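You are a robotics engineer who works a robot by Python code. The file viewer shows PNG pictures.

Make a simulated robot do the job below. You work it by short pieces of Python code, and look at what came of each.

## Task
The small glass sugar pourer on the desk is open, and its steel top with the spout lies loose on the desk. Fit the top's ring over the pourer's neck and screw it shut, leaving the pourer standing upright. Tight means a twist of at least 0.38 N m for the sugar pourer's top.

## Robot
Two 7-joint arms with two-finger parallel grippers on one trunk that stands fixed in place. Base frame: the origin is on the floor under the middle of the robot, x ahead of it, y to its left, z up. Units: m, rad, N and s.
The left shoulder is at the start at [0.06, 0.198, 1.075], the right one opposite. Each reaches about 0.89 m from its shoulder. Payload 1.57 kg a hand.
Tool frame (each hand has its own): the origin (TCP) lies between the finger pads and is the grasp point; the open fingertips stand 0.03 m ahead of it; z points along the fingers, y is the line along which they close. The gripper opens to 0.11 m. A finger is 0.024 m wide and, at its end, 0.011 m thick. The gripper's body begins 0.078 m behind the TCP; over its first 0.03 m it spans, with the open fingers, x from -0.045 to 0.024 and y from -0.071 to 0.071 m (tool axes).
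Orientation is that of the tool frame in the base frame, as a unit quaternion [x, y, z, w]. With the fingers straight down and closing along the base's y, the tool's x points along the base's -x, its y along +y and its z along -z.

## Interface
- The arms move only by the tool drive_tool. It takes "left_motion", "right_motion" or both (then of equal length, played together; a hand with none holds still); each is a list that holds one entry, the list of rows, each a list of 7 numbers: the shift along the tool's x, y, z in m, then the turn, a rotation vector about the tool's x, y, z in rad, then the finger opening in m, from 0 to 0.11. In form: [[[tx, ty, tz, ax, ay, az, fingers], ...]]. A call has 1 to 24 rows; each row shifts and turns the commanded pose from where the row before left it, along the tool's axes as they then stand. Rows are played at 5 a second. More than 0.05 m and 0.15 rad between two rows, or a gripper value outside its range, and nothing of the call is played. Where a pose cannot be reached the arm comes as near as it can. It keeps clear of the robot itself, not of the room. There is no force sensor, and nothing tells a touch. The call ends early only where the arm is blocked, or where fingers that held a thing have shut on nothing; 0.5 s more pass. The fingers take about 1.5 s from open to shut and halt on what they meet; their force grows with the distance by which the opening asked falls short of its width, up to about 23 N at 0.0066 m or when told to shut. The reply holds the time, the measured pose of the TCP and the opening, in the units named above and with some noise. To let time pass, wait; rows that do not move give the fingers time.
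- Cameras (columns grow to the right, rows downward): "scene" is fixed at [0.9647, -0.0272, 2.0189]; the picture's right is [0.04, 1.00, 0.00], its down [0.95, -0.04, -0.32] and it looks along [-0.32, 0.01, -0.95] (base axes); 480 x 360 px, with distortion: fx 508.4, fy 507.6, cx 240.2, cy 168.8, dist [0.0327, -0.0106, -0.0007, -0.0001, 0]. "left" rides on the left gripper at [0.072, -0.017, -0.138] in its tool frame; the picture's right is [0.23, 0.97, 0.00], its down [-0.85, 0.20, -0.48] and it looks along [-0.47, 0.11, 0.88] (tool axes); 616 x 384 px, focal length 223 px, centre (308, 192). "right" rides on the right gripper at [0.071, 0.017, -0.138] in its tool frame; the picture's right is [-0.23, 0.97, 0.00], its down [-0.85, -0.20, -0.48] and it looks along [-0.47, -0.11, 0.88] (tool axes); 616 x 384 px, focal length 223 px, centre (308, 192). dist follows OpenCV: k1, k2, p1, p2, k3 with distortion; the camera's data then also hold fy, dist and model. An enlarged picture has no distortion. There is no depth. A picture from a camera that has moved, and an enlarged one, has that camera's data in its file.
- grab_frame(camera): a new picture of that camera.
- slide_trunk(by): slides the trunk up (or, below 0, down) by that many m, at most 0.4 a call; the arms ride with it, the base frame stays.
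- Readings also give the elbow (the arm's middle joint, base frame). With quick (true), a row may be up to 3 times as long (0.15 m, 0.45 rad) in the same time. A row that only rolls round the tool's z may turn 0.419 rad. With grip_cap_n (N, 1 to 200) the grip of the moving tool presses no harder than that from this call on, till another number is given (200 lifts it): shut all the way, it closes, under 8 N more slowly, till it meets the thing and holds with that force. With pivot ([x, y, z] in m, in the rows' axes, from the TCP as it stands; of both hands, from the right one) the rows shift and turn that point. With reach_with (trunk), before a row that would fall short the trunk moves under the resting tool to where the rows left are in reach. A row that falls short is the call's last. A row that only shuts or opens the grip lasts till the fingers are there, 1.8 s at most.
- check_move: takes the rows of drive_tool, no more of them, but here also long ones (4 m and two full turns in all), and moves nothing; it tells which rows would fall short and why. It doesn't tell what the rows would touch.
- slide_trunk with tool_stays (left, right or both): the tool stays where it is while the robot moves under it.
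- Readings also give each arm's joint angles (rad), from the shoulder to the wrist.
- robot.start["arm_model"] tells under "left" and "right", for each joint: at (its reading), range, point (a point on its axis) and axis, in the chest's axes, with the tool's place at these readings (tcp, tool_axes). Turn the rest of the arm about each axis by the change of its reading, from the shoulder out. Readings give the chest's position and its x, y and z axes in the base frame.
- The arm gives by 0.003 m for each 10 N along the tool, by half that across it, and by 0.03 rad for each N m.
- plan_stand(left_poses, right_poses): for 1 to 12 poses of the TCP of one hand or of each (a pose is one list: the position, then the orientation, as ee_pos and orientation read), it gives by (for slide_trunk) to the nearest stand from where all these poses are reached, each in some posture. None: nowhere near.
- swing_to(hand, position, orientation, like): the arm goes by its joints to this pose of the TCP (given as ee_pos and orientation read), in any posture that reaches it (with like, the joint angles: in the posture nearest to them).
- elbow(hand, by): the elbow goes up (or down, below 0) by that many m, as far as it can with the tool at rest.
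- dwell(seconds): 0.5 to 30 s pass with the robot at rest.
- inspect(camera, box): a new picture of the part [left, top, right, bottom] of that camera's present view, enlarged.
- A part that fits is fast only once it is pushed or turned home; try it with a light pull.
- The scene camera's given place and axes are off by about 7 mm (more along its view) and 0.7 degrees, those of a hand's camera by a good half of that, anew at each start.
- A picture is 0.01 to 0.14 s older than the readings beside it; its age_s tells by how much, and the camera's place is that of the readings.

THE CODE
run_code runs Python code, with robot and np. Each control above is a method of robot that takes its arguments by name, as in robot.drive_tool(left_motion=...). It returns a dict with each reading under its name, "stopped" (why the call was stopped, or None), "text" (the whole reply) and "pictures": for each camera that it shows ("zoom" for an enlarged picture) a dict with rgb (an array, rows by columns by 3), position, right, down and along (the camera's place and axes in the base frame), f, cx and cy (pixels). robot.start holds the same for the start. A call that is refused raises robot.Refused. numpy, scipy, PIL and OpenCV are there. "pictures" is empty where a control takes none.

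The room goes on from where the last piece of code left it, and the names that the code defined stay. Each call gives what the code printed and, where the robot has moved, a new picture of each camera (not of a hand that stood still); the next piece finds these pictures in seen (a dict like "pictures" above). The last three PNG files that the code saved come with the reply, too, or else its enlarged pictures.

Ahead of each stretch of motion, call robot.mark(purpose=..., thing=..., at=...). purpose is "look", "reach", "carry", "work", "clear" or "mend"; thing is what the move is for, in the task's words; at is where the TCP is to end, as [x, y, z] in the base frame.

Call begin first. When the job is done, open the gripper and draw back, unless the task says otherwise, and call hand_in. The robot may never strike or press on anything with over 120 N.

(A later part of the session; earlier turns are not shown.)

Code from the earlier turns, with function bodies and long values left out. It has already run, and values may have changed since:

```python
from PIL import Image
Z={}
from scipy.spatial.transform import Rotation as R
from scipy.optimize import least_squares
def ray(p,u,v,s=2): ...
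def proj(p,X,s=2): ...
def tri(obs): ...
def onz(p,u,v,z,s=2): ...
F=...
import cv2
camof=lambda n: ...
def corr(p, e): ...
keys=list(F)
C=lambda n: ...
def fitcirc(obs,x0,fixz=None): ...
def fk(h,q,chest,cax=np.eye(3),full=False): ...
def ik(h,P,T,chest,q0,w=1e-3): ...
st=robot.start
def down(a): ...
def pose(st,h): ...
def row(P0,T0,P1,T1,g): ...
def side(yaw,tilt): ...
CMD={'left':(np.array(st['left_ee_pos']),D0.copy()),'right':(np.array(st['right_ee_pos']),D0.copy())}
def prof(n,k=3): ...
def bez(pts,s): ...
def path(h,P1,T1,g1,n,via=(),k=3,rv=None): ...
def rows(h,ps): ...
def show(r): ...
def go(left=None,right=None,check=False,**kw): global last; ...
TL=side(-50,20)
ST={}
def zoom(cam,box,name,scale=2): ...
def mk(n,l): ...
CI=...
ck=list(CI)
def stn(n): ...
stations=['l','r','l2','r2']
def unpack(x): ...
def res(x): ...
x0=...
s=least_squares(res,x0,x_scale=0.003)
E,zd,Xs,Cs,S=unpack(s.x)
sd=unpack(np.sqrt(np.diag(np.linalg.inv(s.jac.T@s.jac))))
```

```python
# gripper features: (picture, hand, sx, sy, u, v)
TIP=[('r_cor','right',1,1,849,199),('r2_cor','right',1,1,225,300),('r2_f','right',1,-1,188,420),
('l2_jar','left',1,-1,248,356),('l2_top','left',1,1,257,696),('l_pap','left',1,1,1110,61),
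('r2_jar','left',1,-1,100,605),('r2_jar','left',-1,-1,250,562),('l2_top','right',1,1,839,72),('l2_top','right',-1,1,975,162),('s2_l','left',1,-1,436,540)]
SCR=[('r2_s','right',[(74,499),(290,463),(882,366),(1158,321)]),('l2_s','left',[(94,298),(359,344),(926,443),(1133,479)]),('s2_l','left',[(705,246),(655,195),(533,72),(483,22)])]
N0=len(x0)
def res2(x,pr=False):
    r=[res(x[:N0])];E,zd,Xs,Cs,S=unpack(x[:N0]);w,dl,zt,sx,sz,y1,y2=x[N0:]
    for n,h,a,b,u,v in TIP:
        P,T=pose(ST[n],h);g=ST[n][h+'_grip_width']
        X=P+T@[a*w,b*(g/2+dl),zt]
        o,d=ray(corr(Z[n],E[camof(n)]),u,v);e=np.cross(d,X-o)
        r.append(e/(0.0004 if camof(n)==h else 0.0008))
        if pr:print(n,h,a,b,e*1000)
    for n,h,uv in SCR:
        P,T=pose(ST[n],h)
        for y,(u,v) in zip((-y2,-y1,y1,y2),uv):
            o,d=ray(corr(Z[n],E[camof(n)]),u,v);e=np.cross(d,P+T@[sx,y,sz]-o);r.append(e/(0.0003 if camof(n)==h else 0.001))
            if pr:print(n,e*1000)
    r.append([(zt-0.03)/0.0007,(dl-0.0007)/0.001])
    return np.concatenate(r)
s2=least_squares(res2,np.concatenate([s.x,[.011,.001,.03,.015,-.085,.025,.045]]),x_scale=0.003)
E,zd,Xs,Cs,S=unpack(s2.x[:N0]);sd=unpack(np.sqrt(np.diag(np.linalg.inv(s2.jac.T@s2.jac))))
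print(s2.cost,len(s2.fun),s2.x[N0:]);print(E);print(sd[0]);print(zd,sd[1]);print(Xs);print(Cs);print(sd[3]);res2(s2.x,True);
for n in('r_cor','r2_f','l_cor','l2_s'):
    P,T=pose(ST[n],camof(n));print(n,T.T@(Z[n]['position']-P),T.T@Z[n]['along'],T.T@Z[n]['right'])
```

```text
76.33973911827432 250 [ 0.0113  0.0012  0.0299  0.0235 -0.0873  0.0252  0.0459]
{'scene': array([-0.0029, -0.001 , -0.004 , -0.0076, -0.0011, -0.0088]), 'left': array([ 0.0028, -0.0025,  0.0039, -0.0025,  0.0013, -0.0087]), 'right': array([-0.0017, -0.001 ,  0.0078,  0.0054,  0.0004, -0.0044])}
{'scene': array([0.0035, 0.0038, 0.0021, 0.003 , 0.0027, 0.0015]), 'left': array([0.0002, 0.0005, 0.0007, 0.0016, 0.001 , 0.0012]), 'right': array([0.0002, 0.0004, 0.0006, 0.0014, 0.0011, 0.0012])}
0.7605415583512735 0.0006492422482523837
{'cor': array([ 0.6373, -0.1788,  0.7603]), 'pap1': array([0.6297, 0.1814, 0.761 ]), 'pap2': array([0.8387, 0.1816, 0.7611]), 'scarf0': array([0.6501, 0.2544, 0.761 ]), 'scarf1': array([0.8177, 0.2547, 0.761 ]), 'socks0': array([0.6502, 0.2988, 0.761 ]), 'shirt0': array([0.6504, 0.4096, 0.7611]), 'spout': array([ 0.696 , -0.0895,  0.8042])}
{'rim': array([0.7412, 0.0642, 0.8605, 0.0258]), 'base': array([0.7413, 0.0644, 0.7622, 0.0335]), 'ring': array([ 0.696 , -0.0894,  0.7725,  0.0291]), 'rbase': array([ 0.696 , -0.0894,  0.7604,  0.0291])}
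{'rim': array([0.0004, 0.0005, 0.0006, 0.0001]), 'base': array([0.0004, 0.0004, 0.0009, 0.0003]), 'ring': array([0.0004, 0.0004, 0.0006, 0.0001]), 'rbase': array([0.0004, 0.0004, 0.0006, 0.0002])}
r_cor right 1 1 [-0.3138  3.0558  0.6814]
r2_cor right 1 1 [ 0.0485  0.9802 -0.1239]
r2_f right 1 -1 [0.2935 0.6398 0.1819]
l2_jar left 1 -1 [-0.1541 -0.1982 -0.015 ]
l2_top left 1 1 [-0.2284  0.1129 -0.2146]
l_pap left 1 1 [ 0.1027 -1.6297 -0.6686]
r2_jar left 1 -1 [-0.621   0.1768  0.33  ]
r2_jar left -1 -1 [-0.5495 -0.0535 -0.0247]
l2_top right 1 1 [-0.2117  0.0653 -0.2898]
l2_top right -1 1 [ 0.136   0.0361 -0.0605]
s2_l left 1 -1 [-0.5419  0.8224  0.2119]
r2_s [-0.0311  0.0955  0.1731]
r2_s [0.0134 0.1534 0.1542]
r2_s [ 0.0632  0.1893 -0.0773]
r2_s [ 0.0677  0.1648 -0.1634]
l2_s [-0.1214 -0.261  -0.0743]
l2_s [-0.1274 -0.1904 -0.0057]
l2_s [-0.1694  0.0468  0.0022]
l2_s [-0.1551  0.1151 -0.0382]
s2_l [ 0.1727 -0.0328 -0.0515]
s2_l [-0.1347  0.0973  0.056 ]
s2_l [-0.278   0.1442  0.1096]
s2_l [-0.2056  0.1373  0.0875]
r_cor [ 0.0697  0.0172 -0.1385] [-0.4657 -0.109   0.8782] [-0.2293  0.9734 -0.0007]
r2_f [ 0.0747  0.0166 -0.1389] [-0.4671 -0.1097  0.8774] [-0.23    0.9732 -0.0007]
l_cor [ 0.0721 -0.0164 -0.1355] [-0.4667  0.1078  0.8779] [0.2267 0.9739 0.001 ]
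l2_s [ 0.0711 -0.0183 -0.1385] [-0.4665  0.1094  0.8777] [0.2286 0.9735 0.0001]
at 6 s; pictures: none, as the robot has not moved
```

```python
for i in range(3):
    g=robot.grab_frame(camera='right');print(g.keys(),g['pictures']['right']['position'],g['pictures']['right']['along'],g['pictures']['right']['right'])
for n in('r_cor','r2_f','l_cor','l2_s'):
    h=camof(n);r_=ST[n]
    P,T=fk(h,r_[h+'_joint angles'],np.array(r_['chest position']),np.array(r_['chest axes']).T)
    print(n,P,pose(r_,h)[0],T.T@(Z[n]['position']-P))
def Rcam(p):
    U,_,Vt=np.linalg.svd(np.stack([p['right'],p['down'],p['along']],1));return U@Vt
CT={'left':np.array([.072,-.017,-.138]),'right':np.array([.0713,.017,-.138])}
RT={h:R.from_matrix([pose(ST[n],h)[1].T@Rcam(Z[n]) for n in ns]).mean().as_matrix() for h,ns in(('left',['l_cor','l2_s']),('right',['r_cor','r2_f']))}
def cpose(p,h):
    T=Rcam(p)@RT[h].T;return p['position']-T@CT[h],T
CP={(0,'left'):cpose(Z['l_cor'],'left'),(0,'right'):cpose(Z['r_cor'],'right'),(1,'left'):cpose(Z['l2_s'],'left'),(1,'right'):cpose(Z['r2_s'],'right')}
for k,v in CP.items():print(k,v[0])
_pose=pose
pose=lambda r_,h:CP[(0 if r_ is st else 1,h)]
s2=least_squares(res2,s2.x,x_scale=0.003)
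E,zd,Xs,Cs,S=unpack(s2.x[:N0])
print(s2.cost,len(s2.fun),s2.x[N0:]);print(E);print(zd);print(Cs);print(S);res2(s2.x,True)
pose=_pose
```

```text
dict_keys(['stopped', 'text', 'taken', 'pictures']) [ 0.7594 -0.1196  1.0036] [-0.4396  0.1963 -0.8765] [-0.41   -0.9121  0.0013]
dict_keys(['stopped', 'text', 'taken', 'pictures']) [ 0.7594 -0.1196  1.0036] [-0.4396  0.1963 -0.8765] [-0.41   -0.9121  0.0013]
dict_keys(['stopped', 'text', 'taken', 'pictures']) [ 0.7594 -0.1196  1.0036] [-0.4396  0.1963 -0.8765] [-0.41   -0.9121  0.0013]
r_cor [ 0.4932 -0.2471  1.0661] [ 0.4944 -0.247   1.0646] [ 0.0682  0.0171 -0.1372]
r2_f [ 0.6881 -0.0913  0.8661] [ 0.6889 -0.0891  0.8648] [ 0.0751  0.0143 -0.1376]
l_cor [0.4627 0.2356 1.0876] [0.4651 0.2364 1.088 ] [ 0.0694 -0.0156 -0.136 ]
l2_s [0.6852 0.1214 0.8428] [0.686  0.1213 0.8417] [ 0.07   -0.0189 -0.1376]
(0, 'left') [0.465  0.2369 1.0854]
(0, 'right') [ 0.4959 -0.2467  1.0651]
(1, 'left') [0.6864 0.1227 0.841 ]
(1, 'right') [ 0.6922 -0.0893  0.8658]
36.63427085182659 250 [ 0.0109  0.0009  0.0314  0.0226 -0.0854  0.0251  0.0457]
{'scene': array([-0.0007,  0.0021, -0.0039, -0.0064, -0.003 , -0.009 ]), 'left': array([ 0.0011, -0.0018,  0.0057,  0.0009,  0.0025, -0.0097]), 'right': array([-0.0025, -0.0032,  0.0083,  0.0021,  0.0007, -0.0035])}
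0.758808598182881
{'rim': array([0.7426, 0.0642, 0.8586, 0.0259]), 'base': array([0.7426, 0.0643, 0.7602, 0.0335]), 'ring': array([ 0.6972, -0.0897,  0.7708,  0.0291]), 'rbase': array([ 0.6972, -0.0897,  0.7587,  0.029 ])}
{'l': array([-0.    ,  0.0002,  0.0001, -0.0003,  0.0001, -0.0004]), 'r': array([-0.0001,  0.0002,  0.0003, -0.0003, -0.0011, -0.0002]), 'l2': array([-0.0001,  0.    , -0.0005, -0.0002,  0.0002,  0.0004]), 'r2': array([ 0.0005,  0.0002,  0.0003, -0.0001,  0.0007, -0.    ])}
r_cor right 1 1 [0.1574 0.0652 0.0751]
r2_cor right 1 1 [-0.053  -0.1496  0.0372]
r2_f right 1 -1 [ 0.0726 -0.3909 -0.1876]
l2_jar left 1 -1 [-0.1142  0.0821 -0.1722]
l2_top left 1 1 [ 0.0652  0.1737 -0.2035]
l_pap left 1 1 [ 0.3649 -0.1544  0.0664]
r2_jar left 1 -1 [-0.9288  0.4564  0.8057]
r2_jar left -1 -1 [-0.3335  0.149   0.2484]
l2_top right 1 1 [-0.562  -0.3898  0.8414]
l2_top right -1 1 [-0.3178 -0.691   1.8713]
s2_l left 1 -1 [-0.3221  1.01    0.1953]
r2_s [ 0.1222 -0.0279 -0.1445]
r2_s [ 0.1246  0.0167 -0.0958]
r2_s [ 0.0152  0.0503 -0.0188]
r2_s [-0.0426  0.0449  0.0299]
l2_s [-0.171  -0.0415 -0.1114]
l2_s [-0.0772 -0.0494 -0.0191]
l2_s [ 0.1017 -0.0469  0.0133]
l2_s [ 0.16   -0.0425 -0.0348]
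s2_l [ 0.1446 -0.3041 -0.1009]
s2_l [-0.0945 -0.2391 -0.0212]
s2_l [-0.0645 -0.3582 -0.0404]
s2_l [ 0.0773 -0.431  -0.0923]
at 6 s; pictures: none, as the robot has not moved
```

```python
TR=CMD['right'][1]
GRp=CMD['right'][0]+[0.0055,-0.0004,-0.0725]
GLp=CMD['left'][0]+[0.056,-0.058,-0.037]
pl=path('left',GLp,TL,0.09,10,via=[GLp-0.04*TL[:,2]])
pr=path('right',GRp,TR,0.075,10,via=[GRp+[0,0,0.04]])
c=robot.check_move(left_motion=[rows('left',pl)],right_motion=[rows('right',pr)]);print(c['text'])
if 'every row is in reach' in c['text']:
    robot.mark(purpose='reach',thing='steel top and sugar pourer',at=[float(v) for v in GRp])
    r=go(pl,pr)
    print(r['pictures'].keys())
```

```text
every row is in reach
t 8.4 stopped None chest [0.0028, -0.0004, 1.0753]
left [0.7427 0.0651 0.8052] err mm [-0.9581 -0.0869 -0.5961] rot err(base) [-0.0002  0.0024 -0.0003] grip 0.0901 [0.204, 1.21, 0.024, 1.237, 1.569, 0.712, 0.618]
right [ 0.6947 -0.0914  0.7927] err mm [-0.8 -1.   0.2] rot err(base) [0.0004 0.004  0.0012] grip 0.0751 [-0.089, 1.477, 0.236, 0.407, -0.599, 1.353, -2.67]
dict_keys([])
at 8 s; pictures: scene, right, left
```

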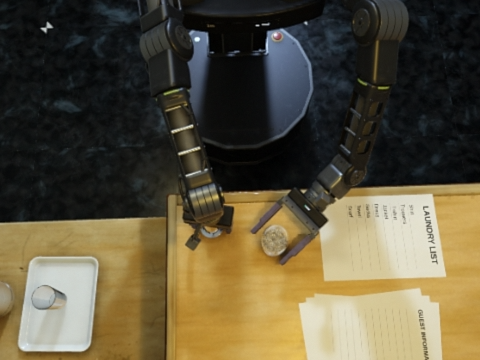

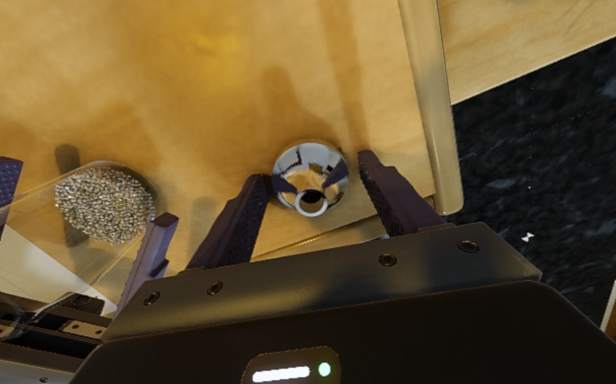

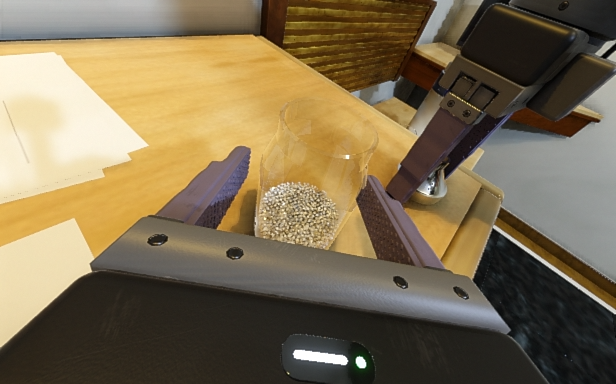

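```python
zoom('right',[230,125,390,225],'r3_f')
zoom('left',[225,90,405,202],'l3_jar')
zoom('left',[365,150,470,215],'l3_top');
```

```text
r3_f [ 0.7653 -0.1198  0.9314] [-0.4407  0.1955 -0.8761] 855.4
l3_jar [0.6877 0.156  0.9183] [ 0.342  -0.5808 -0.7388] 762.4
l3_top [0.6877 0.156  0.9183] [ 0.342  -0.5808 -0.7388] 1306.9
at 8 s; pictures: r3_f.png, l3_jar.png, l3_top.png
```

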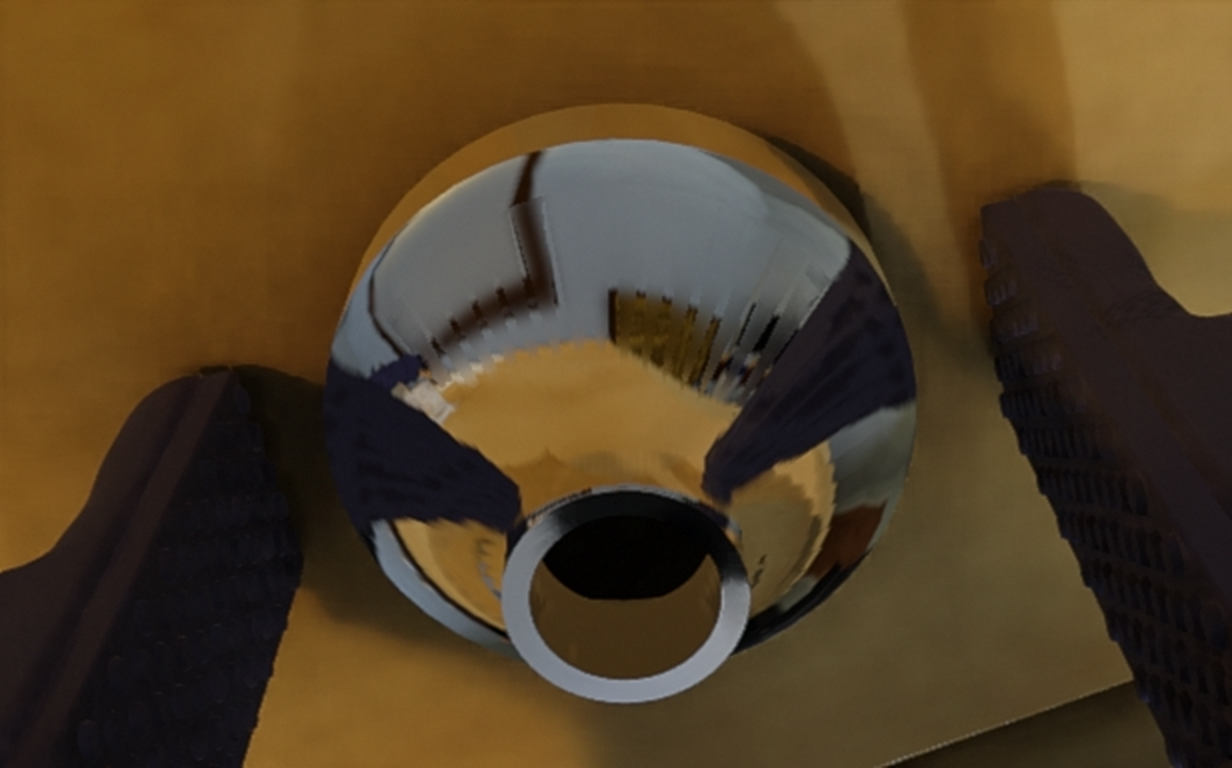

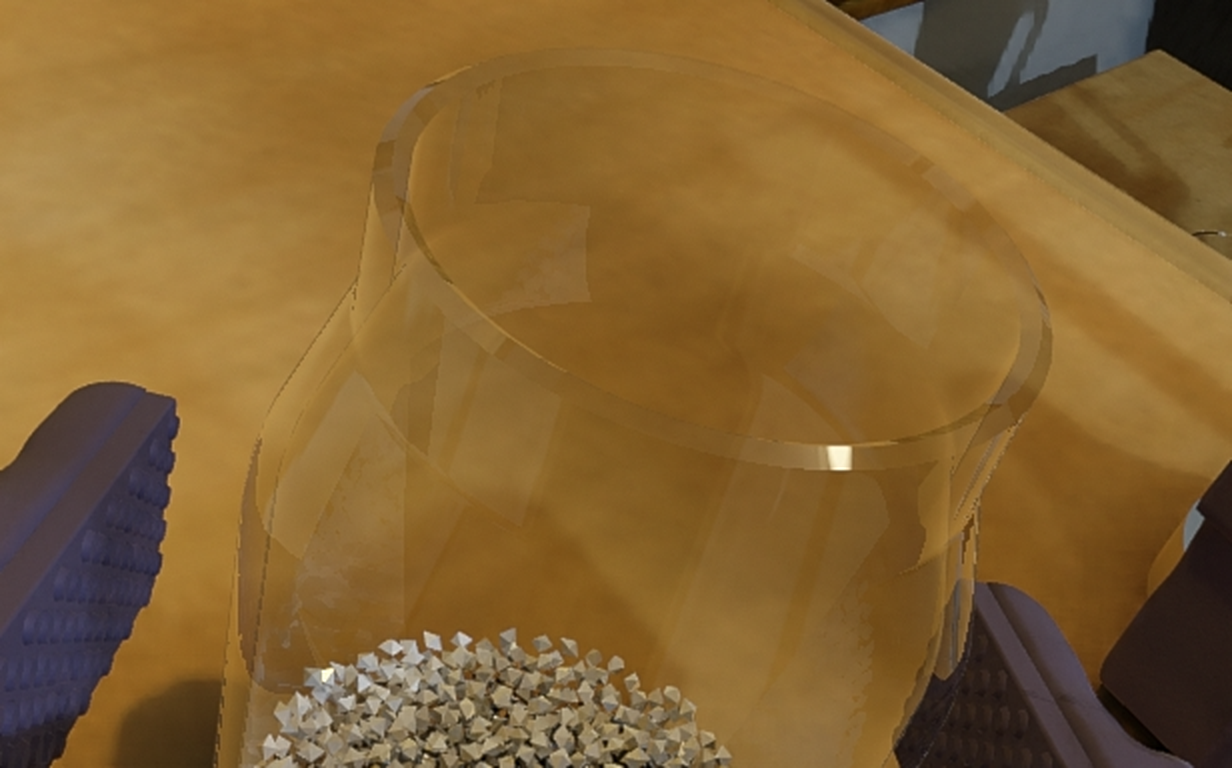

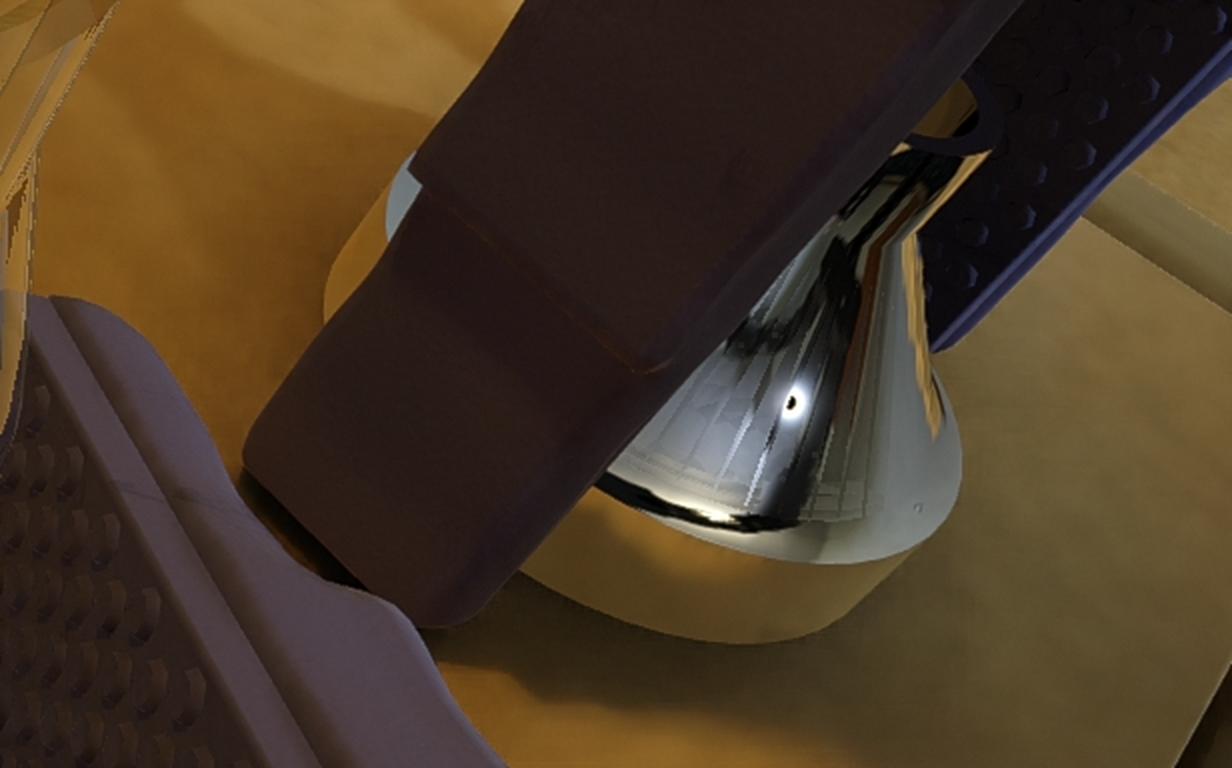

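```python
def fitc(obs,x0,rad):
    def r(x): return [np.linalg.norm(onz(C(n),u,v,x[2])[:2]-x[:2])-rad for n,u,v in obs]
    s=least_squares(r,x0,x_scale=0.001);return s.x,np.round(s.fun*1000,2)
o=mk('r3_f',[(620,138),(520,155),(420,210),(350,300),(325,410),(345,510),(420,612),(800,618),(880,530),(917,390),(880,275),(780,180),(700,148)])
c,e=fitc(o,[.697,-.09,.771],0.0291);P,T=cpose(Z['r3_f'],'right');print(c,e,P,T.T@(c-P))
sp=onz(C('r3_f'),626,597,c[2]+0.0317);print(sp,T.T@(sp-P))
o=mk('l3_jar',[(372,180),(385,125),(430,85),(590,47),(720,64),(925,160),(1020,255),(1053,340),(1030,405),(950,458),(840,471),(720,457),(500,357),(400,255)])
c,e=fitc(o,[.742,.064,.859],0.0259);P,T=cpose(Z['l3_jar'],'left');print(c,e,P,T.T@(c-P),c-P)
```

```text
[ 0.6973 -0.0891  0.771 ] [ 0.08 -0.01 -0.03 -0.16 -0.23 -0.04  0.45 -0.13 -0.25  0.11  0.1   0.05  0.04] [ 0.698  -0.0896  0.7937] [-0.0007 -0.0004  0.0227]
[ 0.6973 -0.0893  0.8027] [-0.0008 -0.0002 -0.009 ]
[0.7425 0.0625 0.8569] [ 0.01  0.05 -0.24  0.16  0.45 -0.22 -0.35 -0.01 -0.04  0.2   0.12  0.22 -0.16 -0.22] [0.7418 0.0644 0.8034] [ 0.0509  0.0007 -0.0165] [ 0.0007 -0.0019  0.0534]
at 8 s; pictures: none, as the robot has not moved
```

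```python
r=go([(*CMD['left'],0.0)],[(*CMD['right'],0.0)])
print(r['text'])
zoom('right',[230,125,390,225],'r4_f')
zoom('left',[225,90,405,202],'l4_jar')
zoom('left',[365,150,470,215],'l4_top');
```

```text
t 10.8 stopped None chest [0.0029, -0.0004, 1.0753]
left [0.7426 0.0652 0.8038] err mm [-1.0581  0.0131 -1.9961] rot err(base) [-0.001   0.0045 -0.0019] grip 0.0667 [0.206, 1.21, 0.024, 1.239, 1.567, 0.712, 0.62]
right [ 0.6947 -0.0912  0.7927] err mm [-0.8 -0.8  0.2] rot err(base) [-0.0056  0.0046 -0.0008] grip 0.0563 [-0.089, 1.471, 0.234, 0.419, -0.6, 1.347, -2.665]
t: 10.8
left_ee_pos: [0.7426, 0.0652, 0.8038]
left_orientation: [0.743, -0.346, 0.518, 0.244]
left_grip_width: 0.0667
left_joint angles: [0.206, 1.21, 0.024, 1.239, 1.567, 0.712, 0.62]
left_elbow: [0.3572, 0.2805, 1.1254]
right_ee_pos: [0.6947, -0.0912, 0.7927]
right_orientation: [0.995, -0.096, -0.002, 0.003]
right_grip_width: 0.0563
right_joint angles: [-0.089, 1.471, 0.234, 0.419, -0.6, 1.347, -2.665]
right_elbow: [0.3663, -0.1638, 1.0841]
left joints allow a turn about the tool's z of: [3.665, -2.269]
right joints allow a turn about the tool's z of: [5.76, -0.349]
trunk travel left (down, up): [-0.523, 0.067]
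chest position: [0.0029, -0.0004, 1.0753]
chest axes: [[1.0, 0.0, -0.003], [0.0, 1.0, -0.0004], [0.003, 0.0004, 1.0]]
r4_f [ 0.7626 -0.1207  0.9309] [-0.4403  0.1922 -0.877 ] 855.4
l4_jar [0.6882 0.1573 0.9189] [ 0.3428 -0.5822 -0.7373] 762.4
l4_top [0.6882 0.1573 0.9189] [ 0.3428 -0.5822 -0.7373] 1306.9
at 11 s; pictures: scene, right, left, r4_f.png, l4_jar.png, l4_top.png
```

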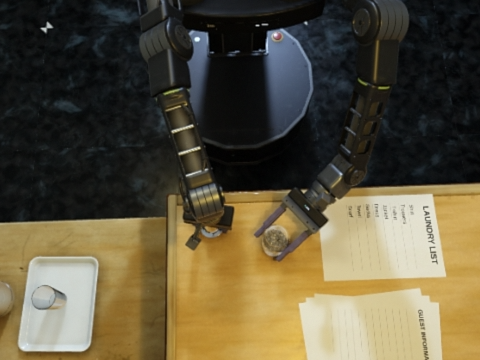

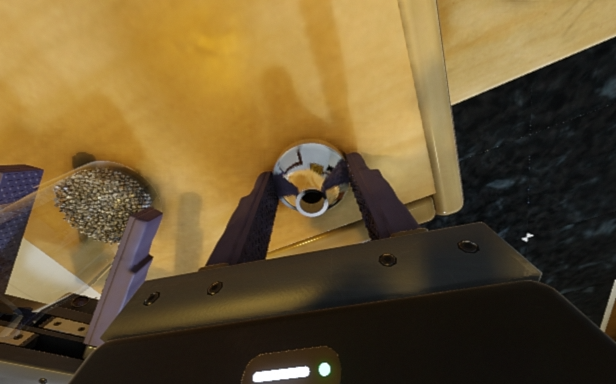

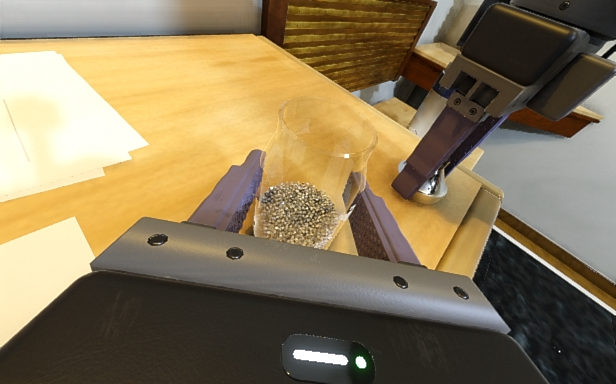

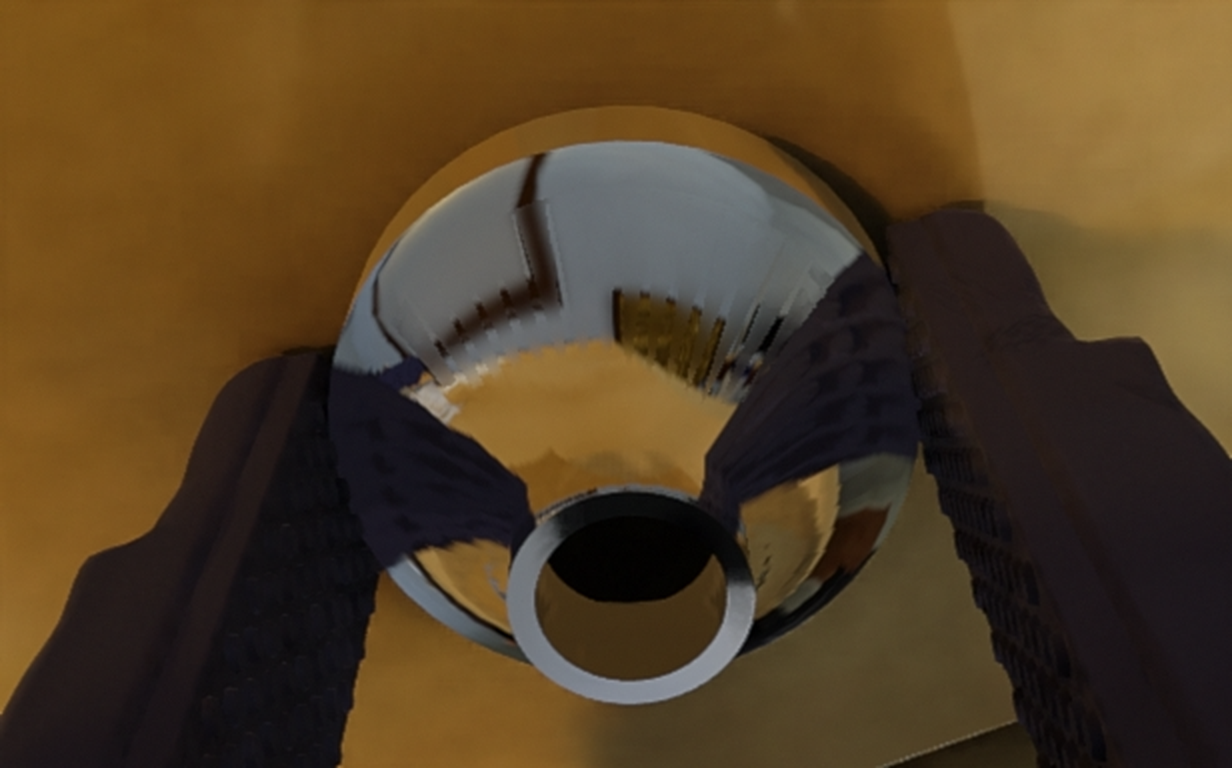

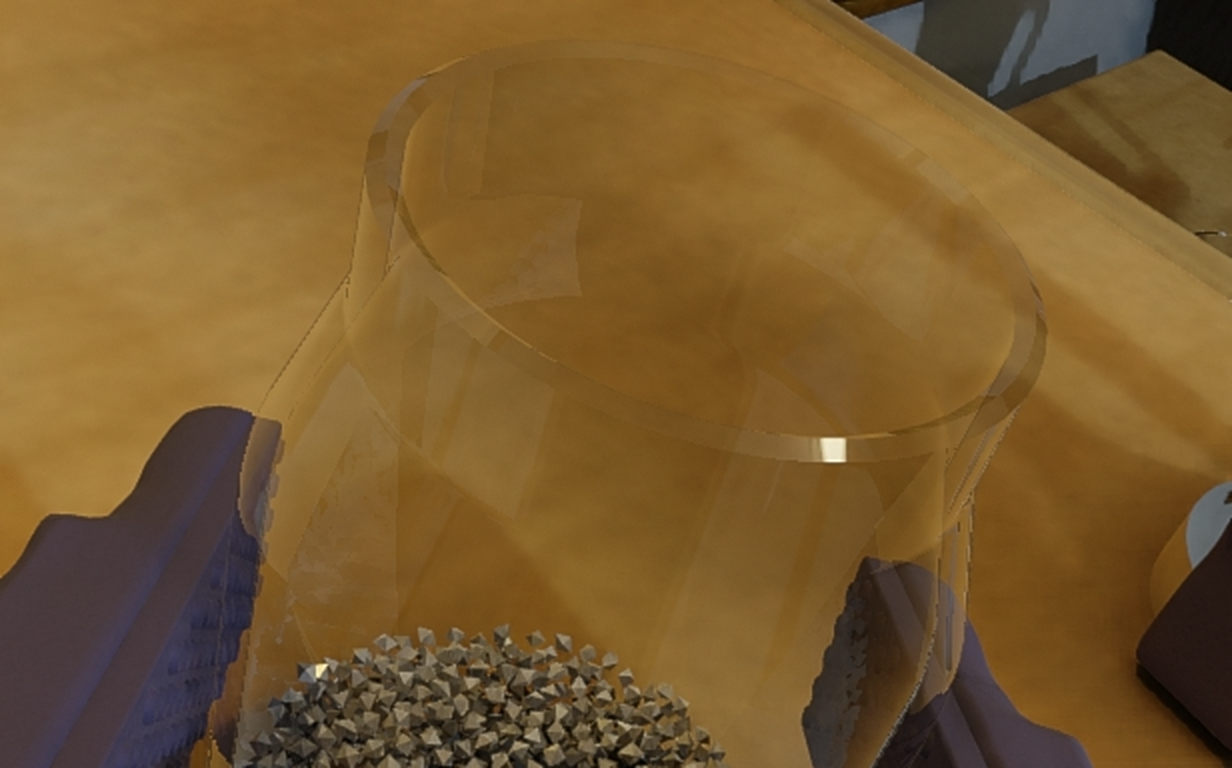

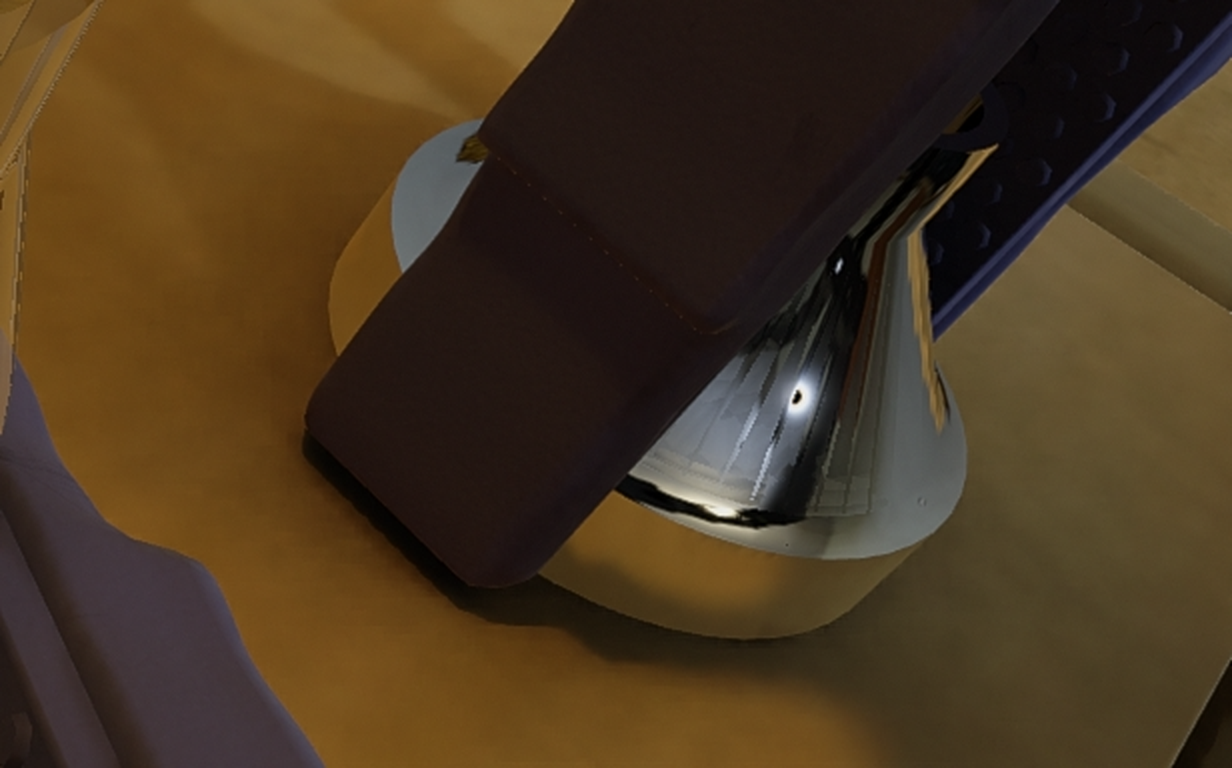

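```python
HOME_L=CMD['left'][0].copy()
W=np.array([0.655,-0.055])
PLw=CMD['left'][0]+[*(W-[0.7422,0.0642]),0.009]
PRw=CMD['right'][0]+[*(W-[0.6968,-0.0896]),0.124]
pl=path('left',PLw,TL,0.0,16,via=[CMD['left'][0]+[0,0,0.02]],k=4)
pr=path('right',PRw,TR,0.0,11,via=[CMD['right'][0]+[-0.005,0,0.08]]);pr+= [pr[-1]]*5
for a,b in zip(pl,pr):print(round(np.linalg.norm((a[0]-b[0])[:2]),3),round((b[0][2]-GRp[2])-(a[0][2]-HOME_L[2]+0.1),3),end=' | ')
c=robot.check_move(left_motion=[rows('left',pl)],right_motion=[rows('right',pr)]);print(c['text'])
if 'every row is in reach' in c['text']:
    robot.mark(purpose='carry',thing="steel top over the pourer's neck",at=[float(v) for v in PRw])
    r=go(pl,pr)
    zoom('right',[230,115,390,215],'r5_f')
    zoom('left',[205,25,455,181],'l5_jar')
    zoom('scene',[185,180,265,240],'s5');
```

```text
0.163 -0.095 | 0.162 -0.085 | 0.161 -0.07 | 0.156 -0.057 | 0.15 -0.045 | 0.141 -0.032 | 0.13 -0.021 | 0.118 -0.01 | 0.103 0.001 | 0.088 0.008 | 0.072 0.011 | 0.054 0.012 | 0.035 0.013 | 0.02 0.014 | 0.009 0.015 | 0.003 0.015 | every row is in reach
t 14.6 stopped None chest [0.0027, -0.0006, 1.0758]
left [ 0.6556 -0.0554  0.8131] err mm [-0.8581 -1.3869 -1.6961] rot err(base) [-0.0016  0.0061  0.0003] grip 0.0667 [0.099, 1.115, 0.154, 1.663, 2.138, 0.627, 0.009]
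right [ 0.6521 -0.0556  0.9166] err mm [-1.6  0.2  0.1] rot err(base) [ 0.0022  0.0018 -0.0008] grip 0.0563 [-0.157, 1.073, 0.257, 0.878, -0.571, 1.356, -2.489]
r5_f [ 0.7207 -0.0871  1.0554] [-0.4376  0.1978 -0.8772] 855.4
l5_jar [0.6024 0.0358 0.9274] [ 0.3419 -0.5807 -0.7389] 548.3
s5 [ 0.9647 -0.0272  2.0189] [-0.3239  0.0144 -0.946 ] 3034.2
at 15 s; pictures: scene, right, left, r5_f.png, l5_jar.png, s5.png
```

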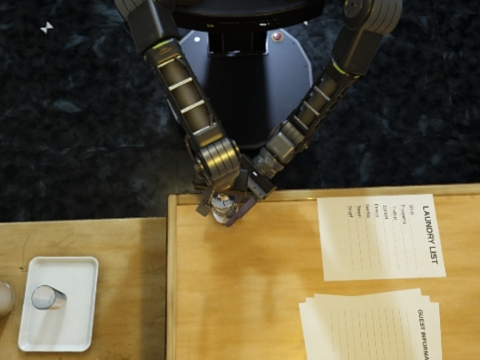

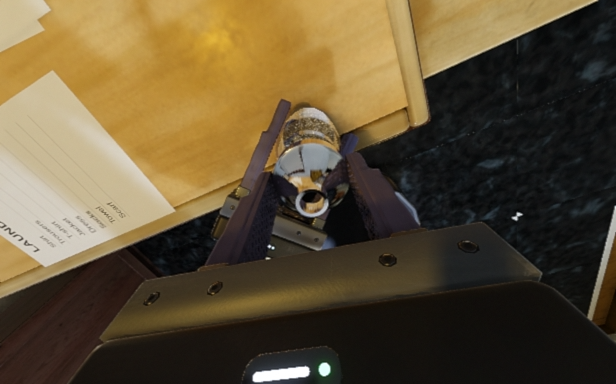

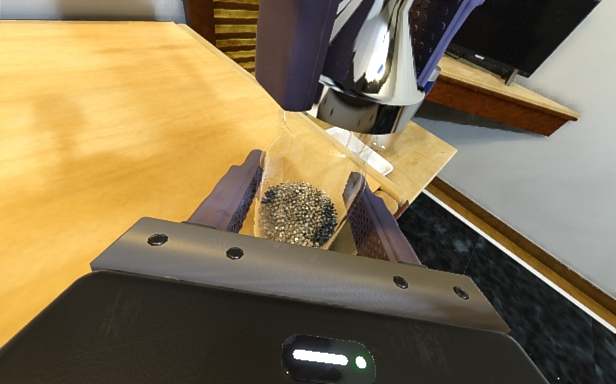

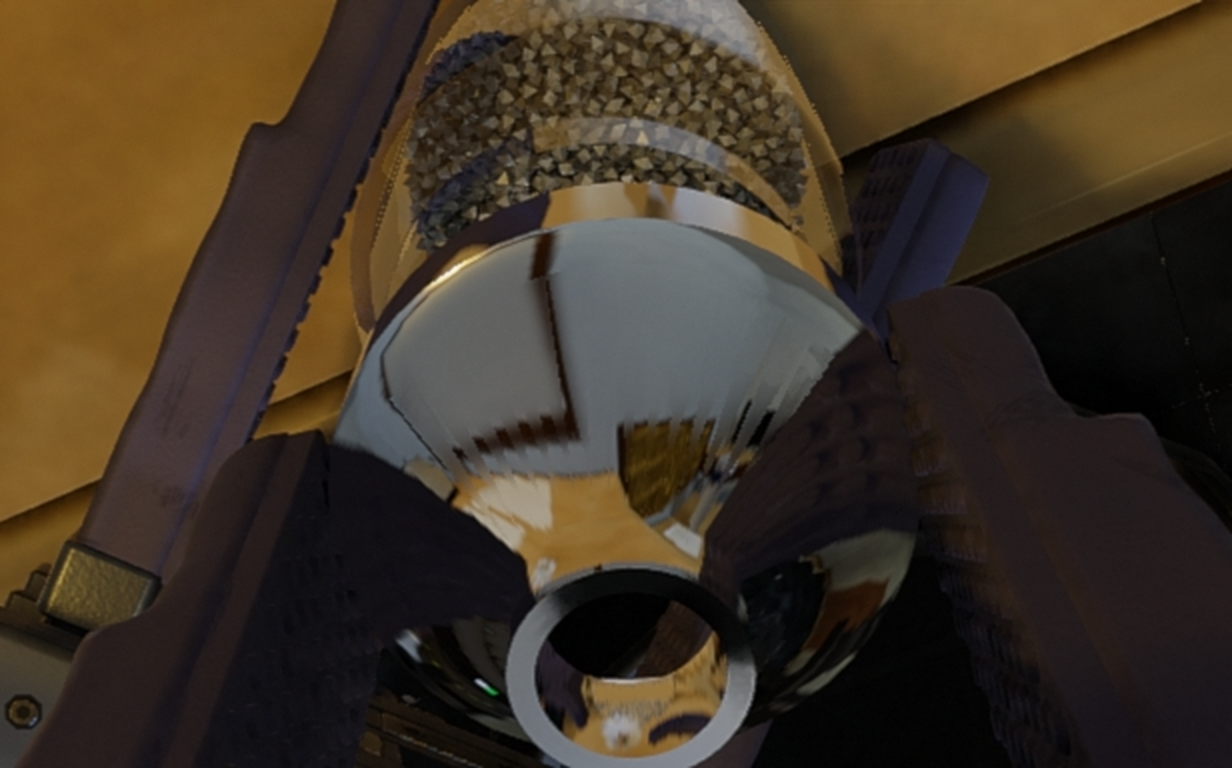

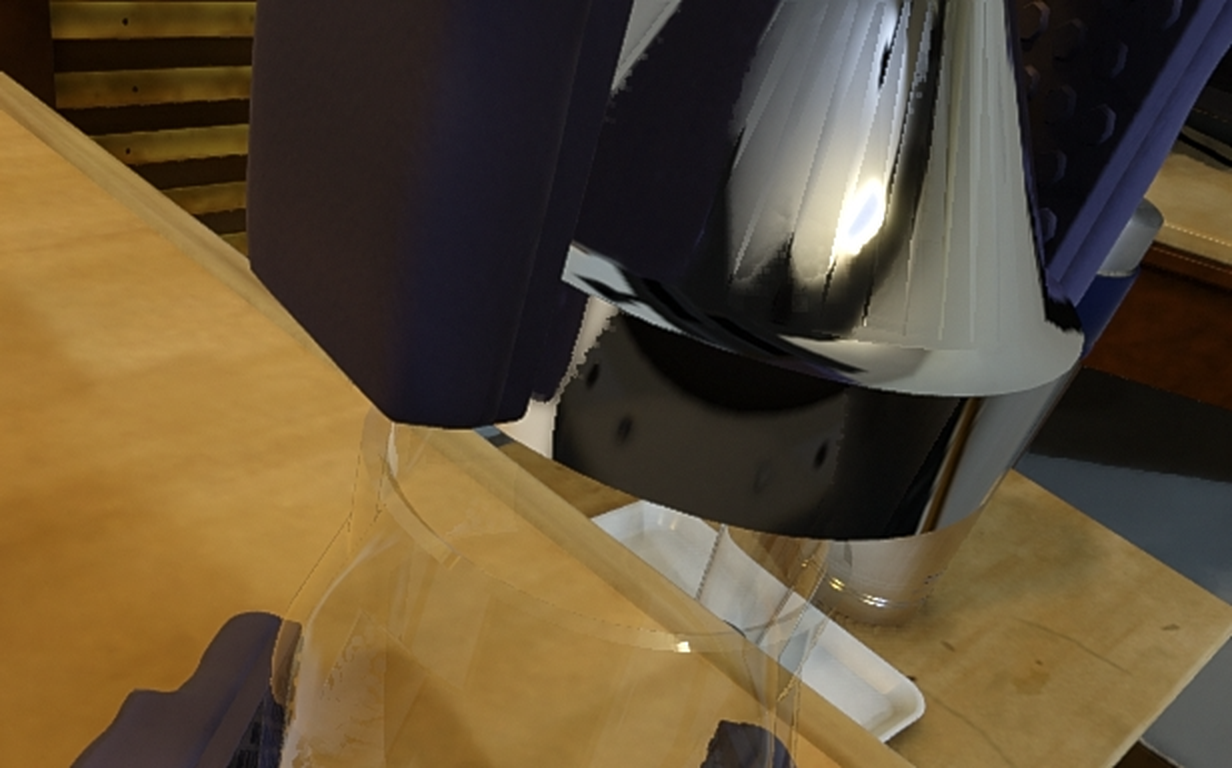

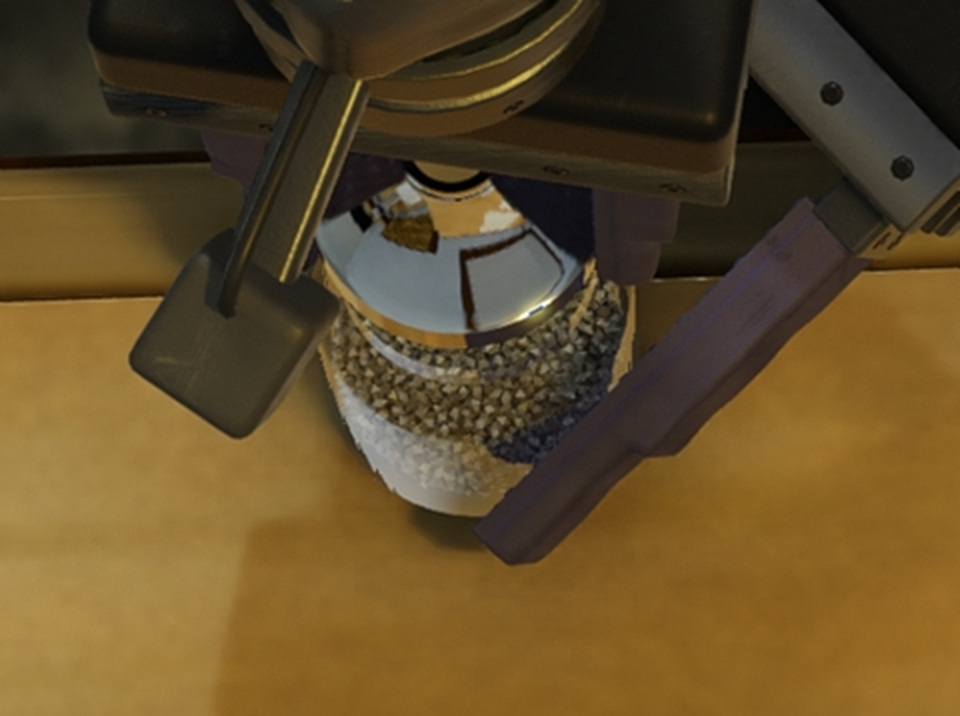

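```python
def circ(c,rad,n=180):
    a=np.linspace(0,2*np.pi,n,endpoint=False);return np.array(c)+rad*np.stack([np.cos(a),np.sin(a),0*a],1)
def overlay(n,cs,out,gain=1.0):
    im=np.array(Image.fromarray(Z[n]['rgb']).resize((Z[n]['rgb'].shape[1]*2,Z[n]['rgb'].shape[0]*2),Image.LANCZOS))
    im=np.clip(im*gain,0,255).astype(np.uint8)
    for (c,rad,col) in cs:
        for u,v in proj(C(n),circ(c,rad,90)): cv2.circle(im,(int(u),int(v)),1,col,-1)
    Image.fromarray(im).save(out)
def fittop(n,up,lo,x0):
    def r(x): return [np.linalg.norm(onz(C(n),u,v,x[2]+0.012)[:2]-x[:2])-0.0291 for u,v in up]+[np.linalg.norm(onz(C(n),u,v,x[2])[:2]-x[:2])-0.0291 for u,v in lo]
    s=least_squares(r,x0,x_scale=0.001);return s.x,np.round(s.fun*1000,2)
ct,e=fittop('l5_jar',[(564,280),(620,309),(680,335),(860,387),(940,396),(1010,393),(1060,376),(1084,340)],[(556,460),(640,499),(720,523),(800,537),(860,540),(930,532),(975,513)],[.655,-.055,.883]);print(ct,e)
cj,e=fitc(mk('l5_jar',[(362,445),(374,408),(384,505),(446,566),(684,652),(745,645),(800,618),(833,560)]),[.655,-.055,.867],0.0259);print(cj,e)
# rim from the clearer picture 4, carried in the camera frame
o=mk('l4_jar',[(364,175),(378,120),(422,77),(590,39),(720,57),(918,152),(1015,250),(1047,335),(1025,397),(945,449),(835,462),(720,449),(490,347),(395,248)])
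c4,e=fitc(o,[.742,.064,.859],0.0259);loc=Rcam(C('l4_jar')).T@(c4-C('l4_jar')['position']);print(e,C('l5_jar')['position']+Rcam(C('l5_jar'))@loc)
print('top-rim (left cam)',(ct-cj)*1000)
ctr,e=fittop('r5_f',[(625,217),(540,229),(440,278),(360,372),(700,226),(790,262),(860,325),(917,480),(905,570),(840,665),(400,655),(460,712)],[(630,183),(550,192),(470,225),(720,197),(800,239)],[.655,-.055,.883]);print(ctr,e)
overlay('l5_jar',[(ct,.0291,(255,0,0)),(ct+[0,0,.012],.0291,(255,0,0)),(cj,.0259,(0,255,0))],'o1.png')
zoom('right',[258,115,362,180],'r5_n')
overlay('r5_n',[(ctr,.0291,(255,0,0)),(ctr+cj-ct,.0259,(0,255,0))],'o2.png')
```

```text
[ 0.6547 -0.0587  0.8824] [-0.09 -0.02  0.04  0.09 -0.01 -0.05 -0.07 -0.01 -0.06  0.15  0.03 -0.06 -0.1   0.    0.13]
[ 0.6606 -0.0603  0.8632] [ 0.14  0.1  -0.13 -0.35  0.4   0.16 -0.27 -0.07]
[ 0.05 -0.14 -0.28  0.18  0.64 -0.24 -0.46 -0.06 -0.01  0.19  0.14  0.24 -0.01 -0.27] [ 0.6579 -0.0572  0.8664]
top-rim (left cam) [-5.9386  1.5933 19.1764]
[ 0.6526 -0.0562  0.882 ] [ 0.09  0.05 -0.04 -0.19  0.04  0.09 -0.12 -0.24  0.13 -0.1  -0.35  0.47 -0.05 -0.01  0.05  0.09  0.07]
r5_n [ 0.7207 -0.0871  1.0554] [-0.4376  0.1978 -0.8772] 1316.0
at 15 s; pictures: o1.png, r5_n.png, o2.png
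```

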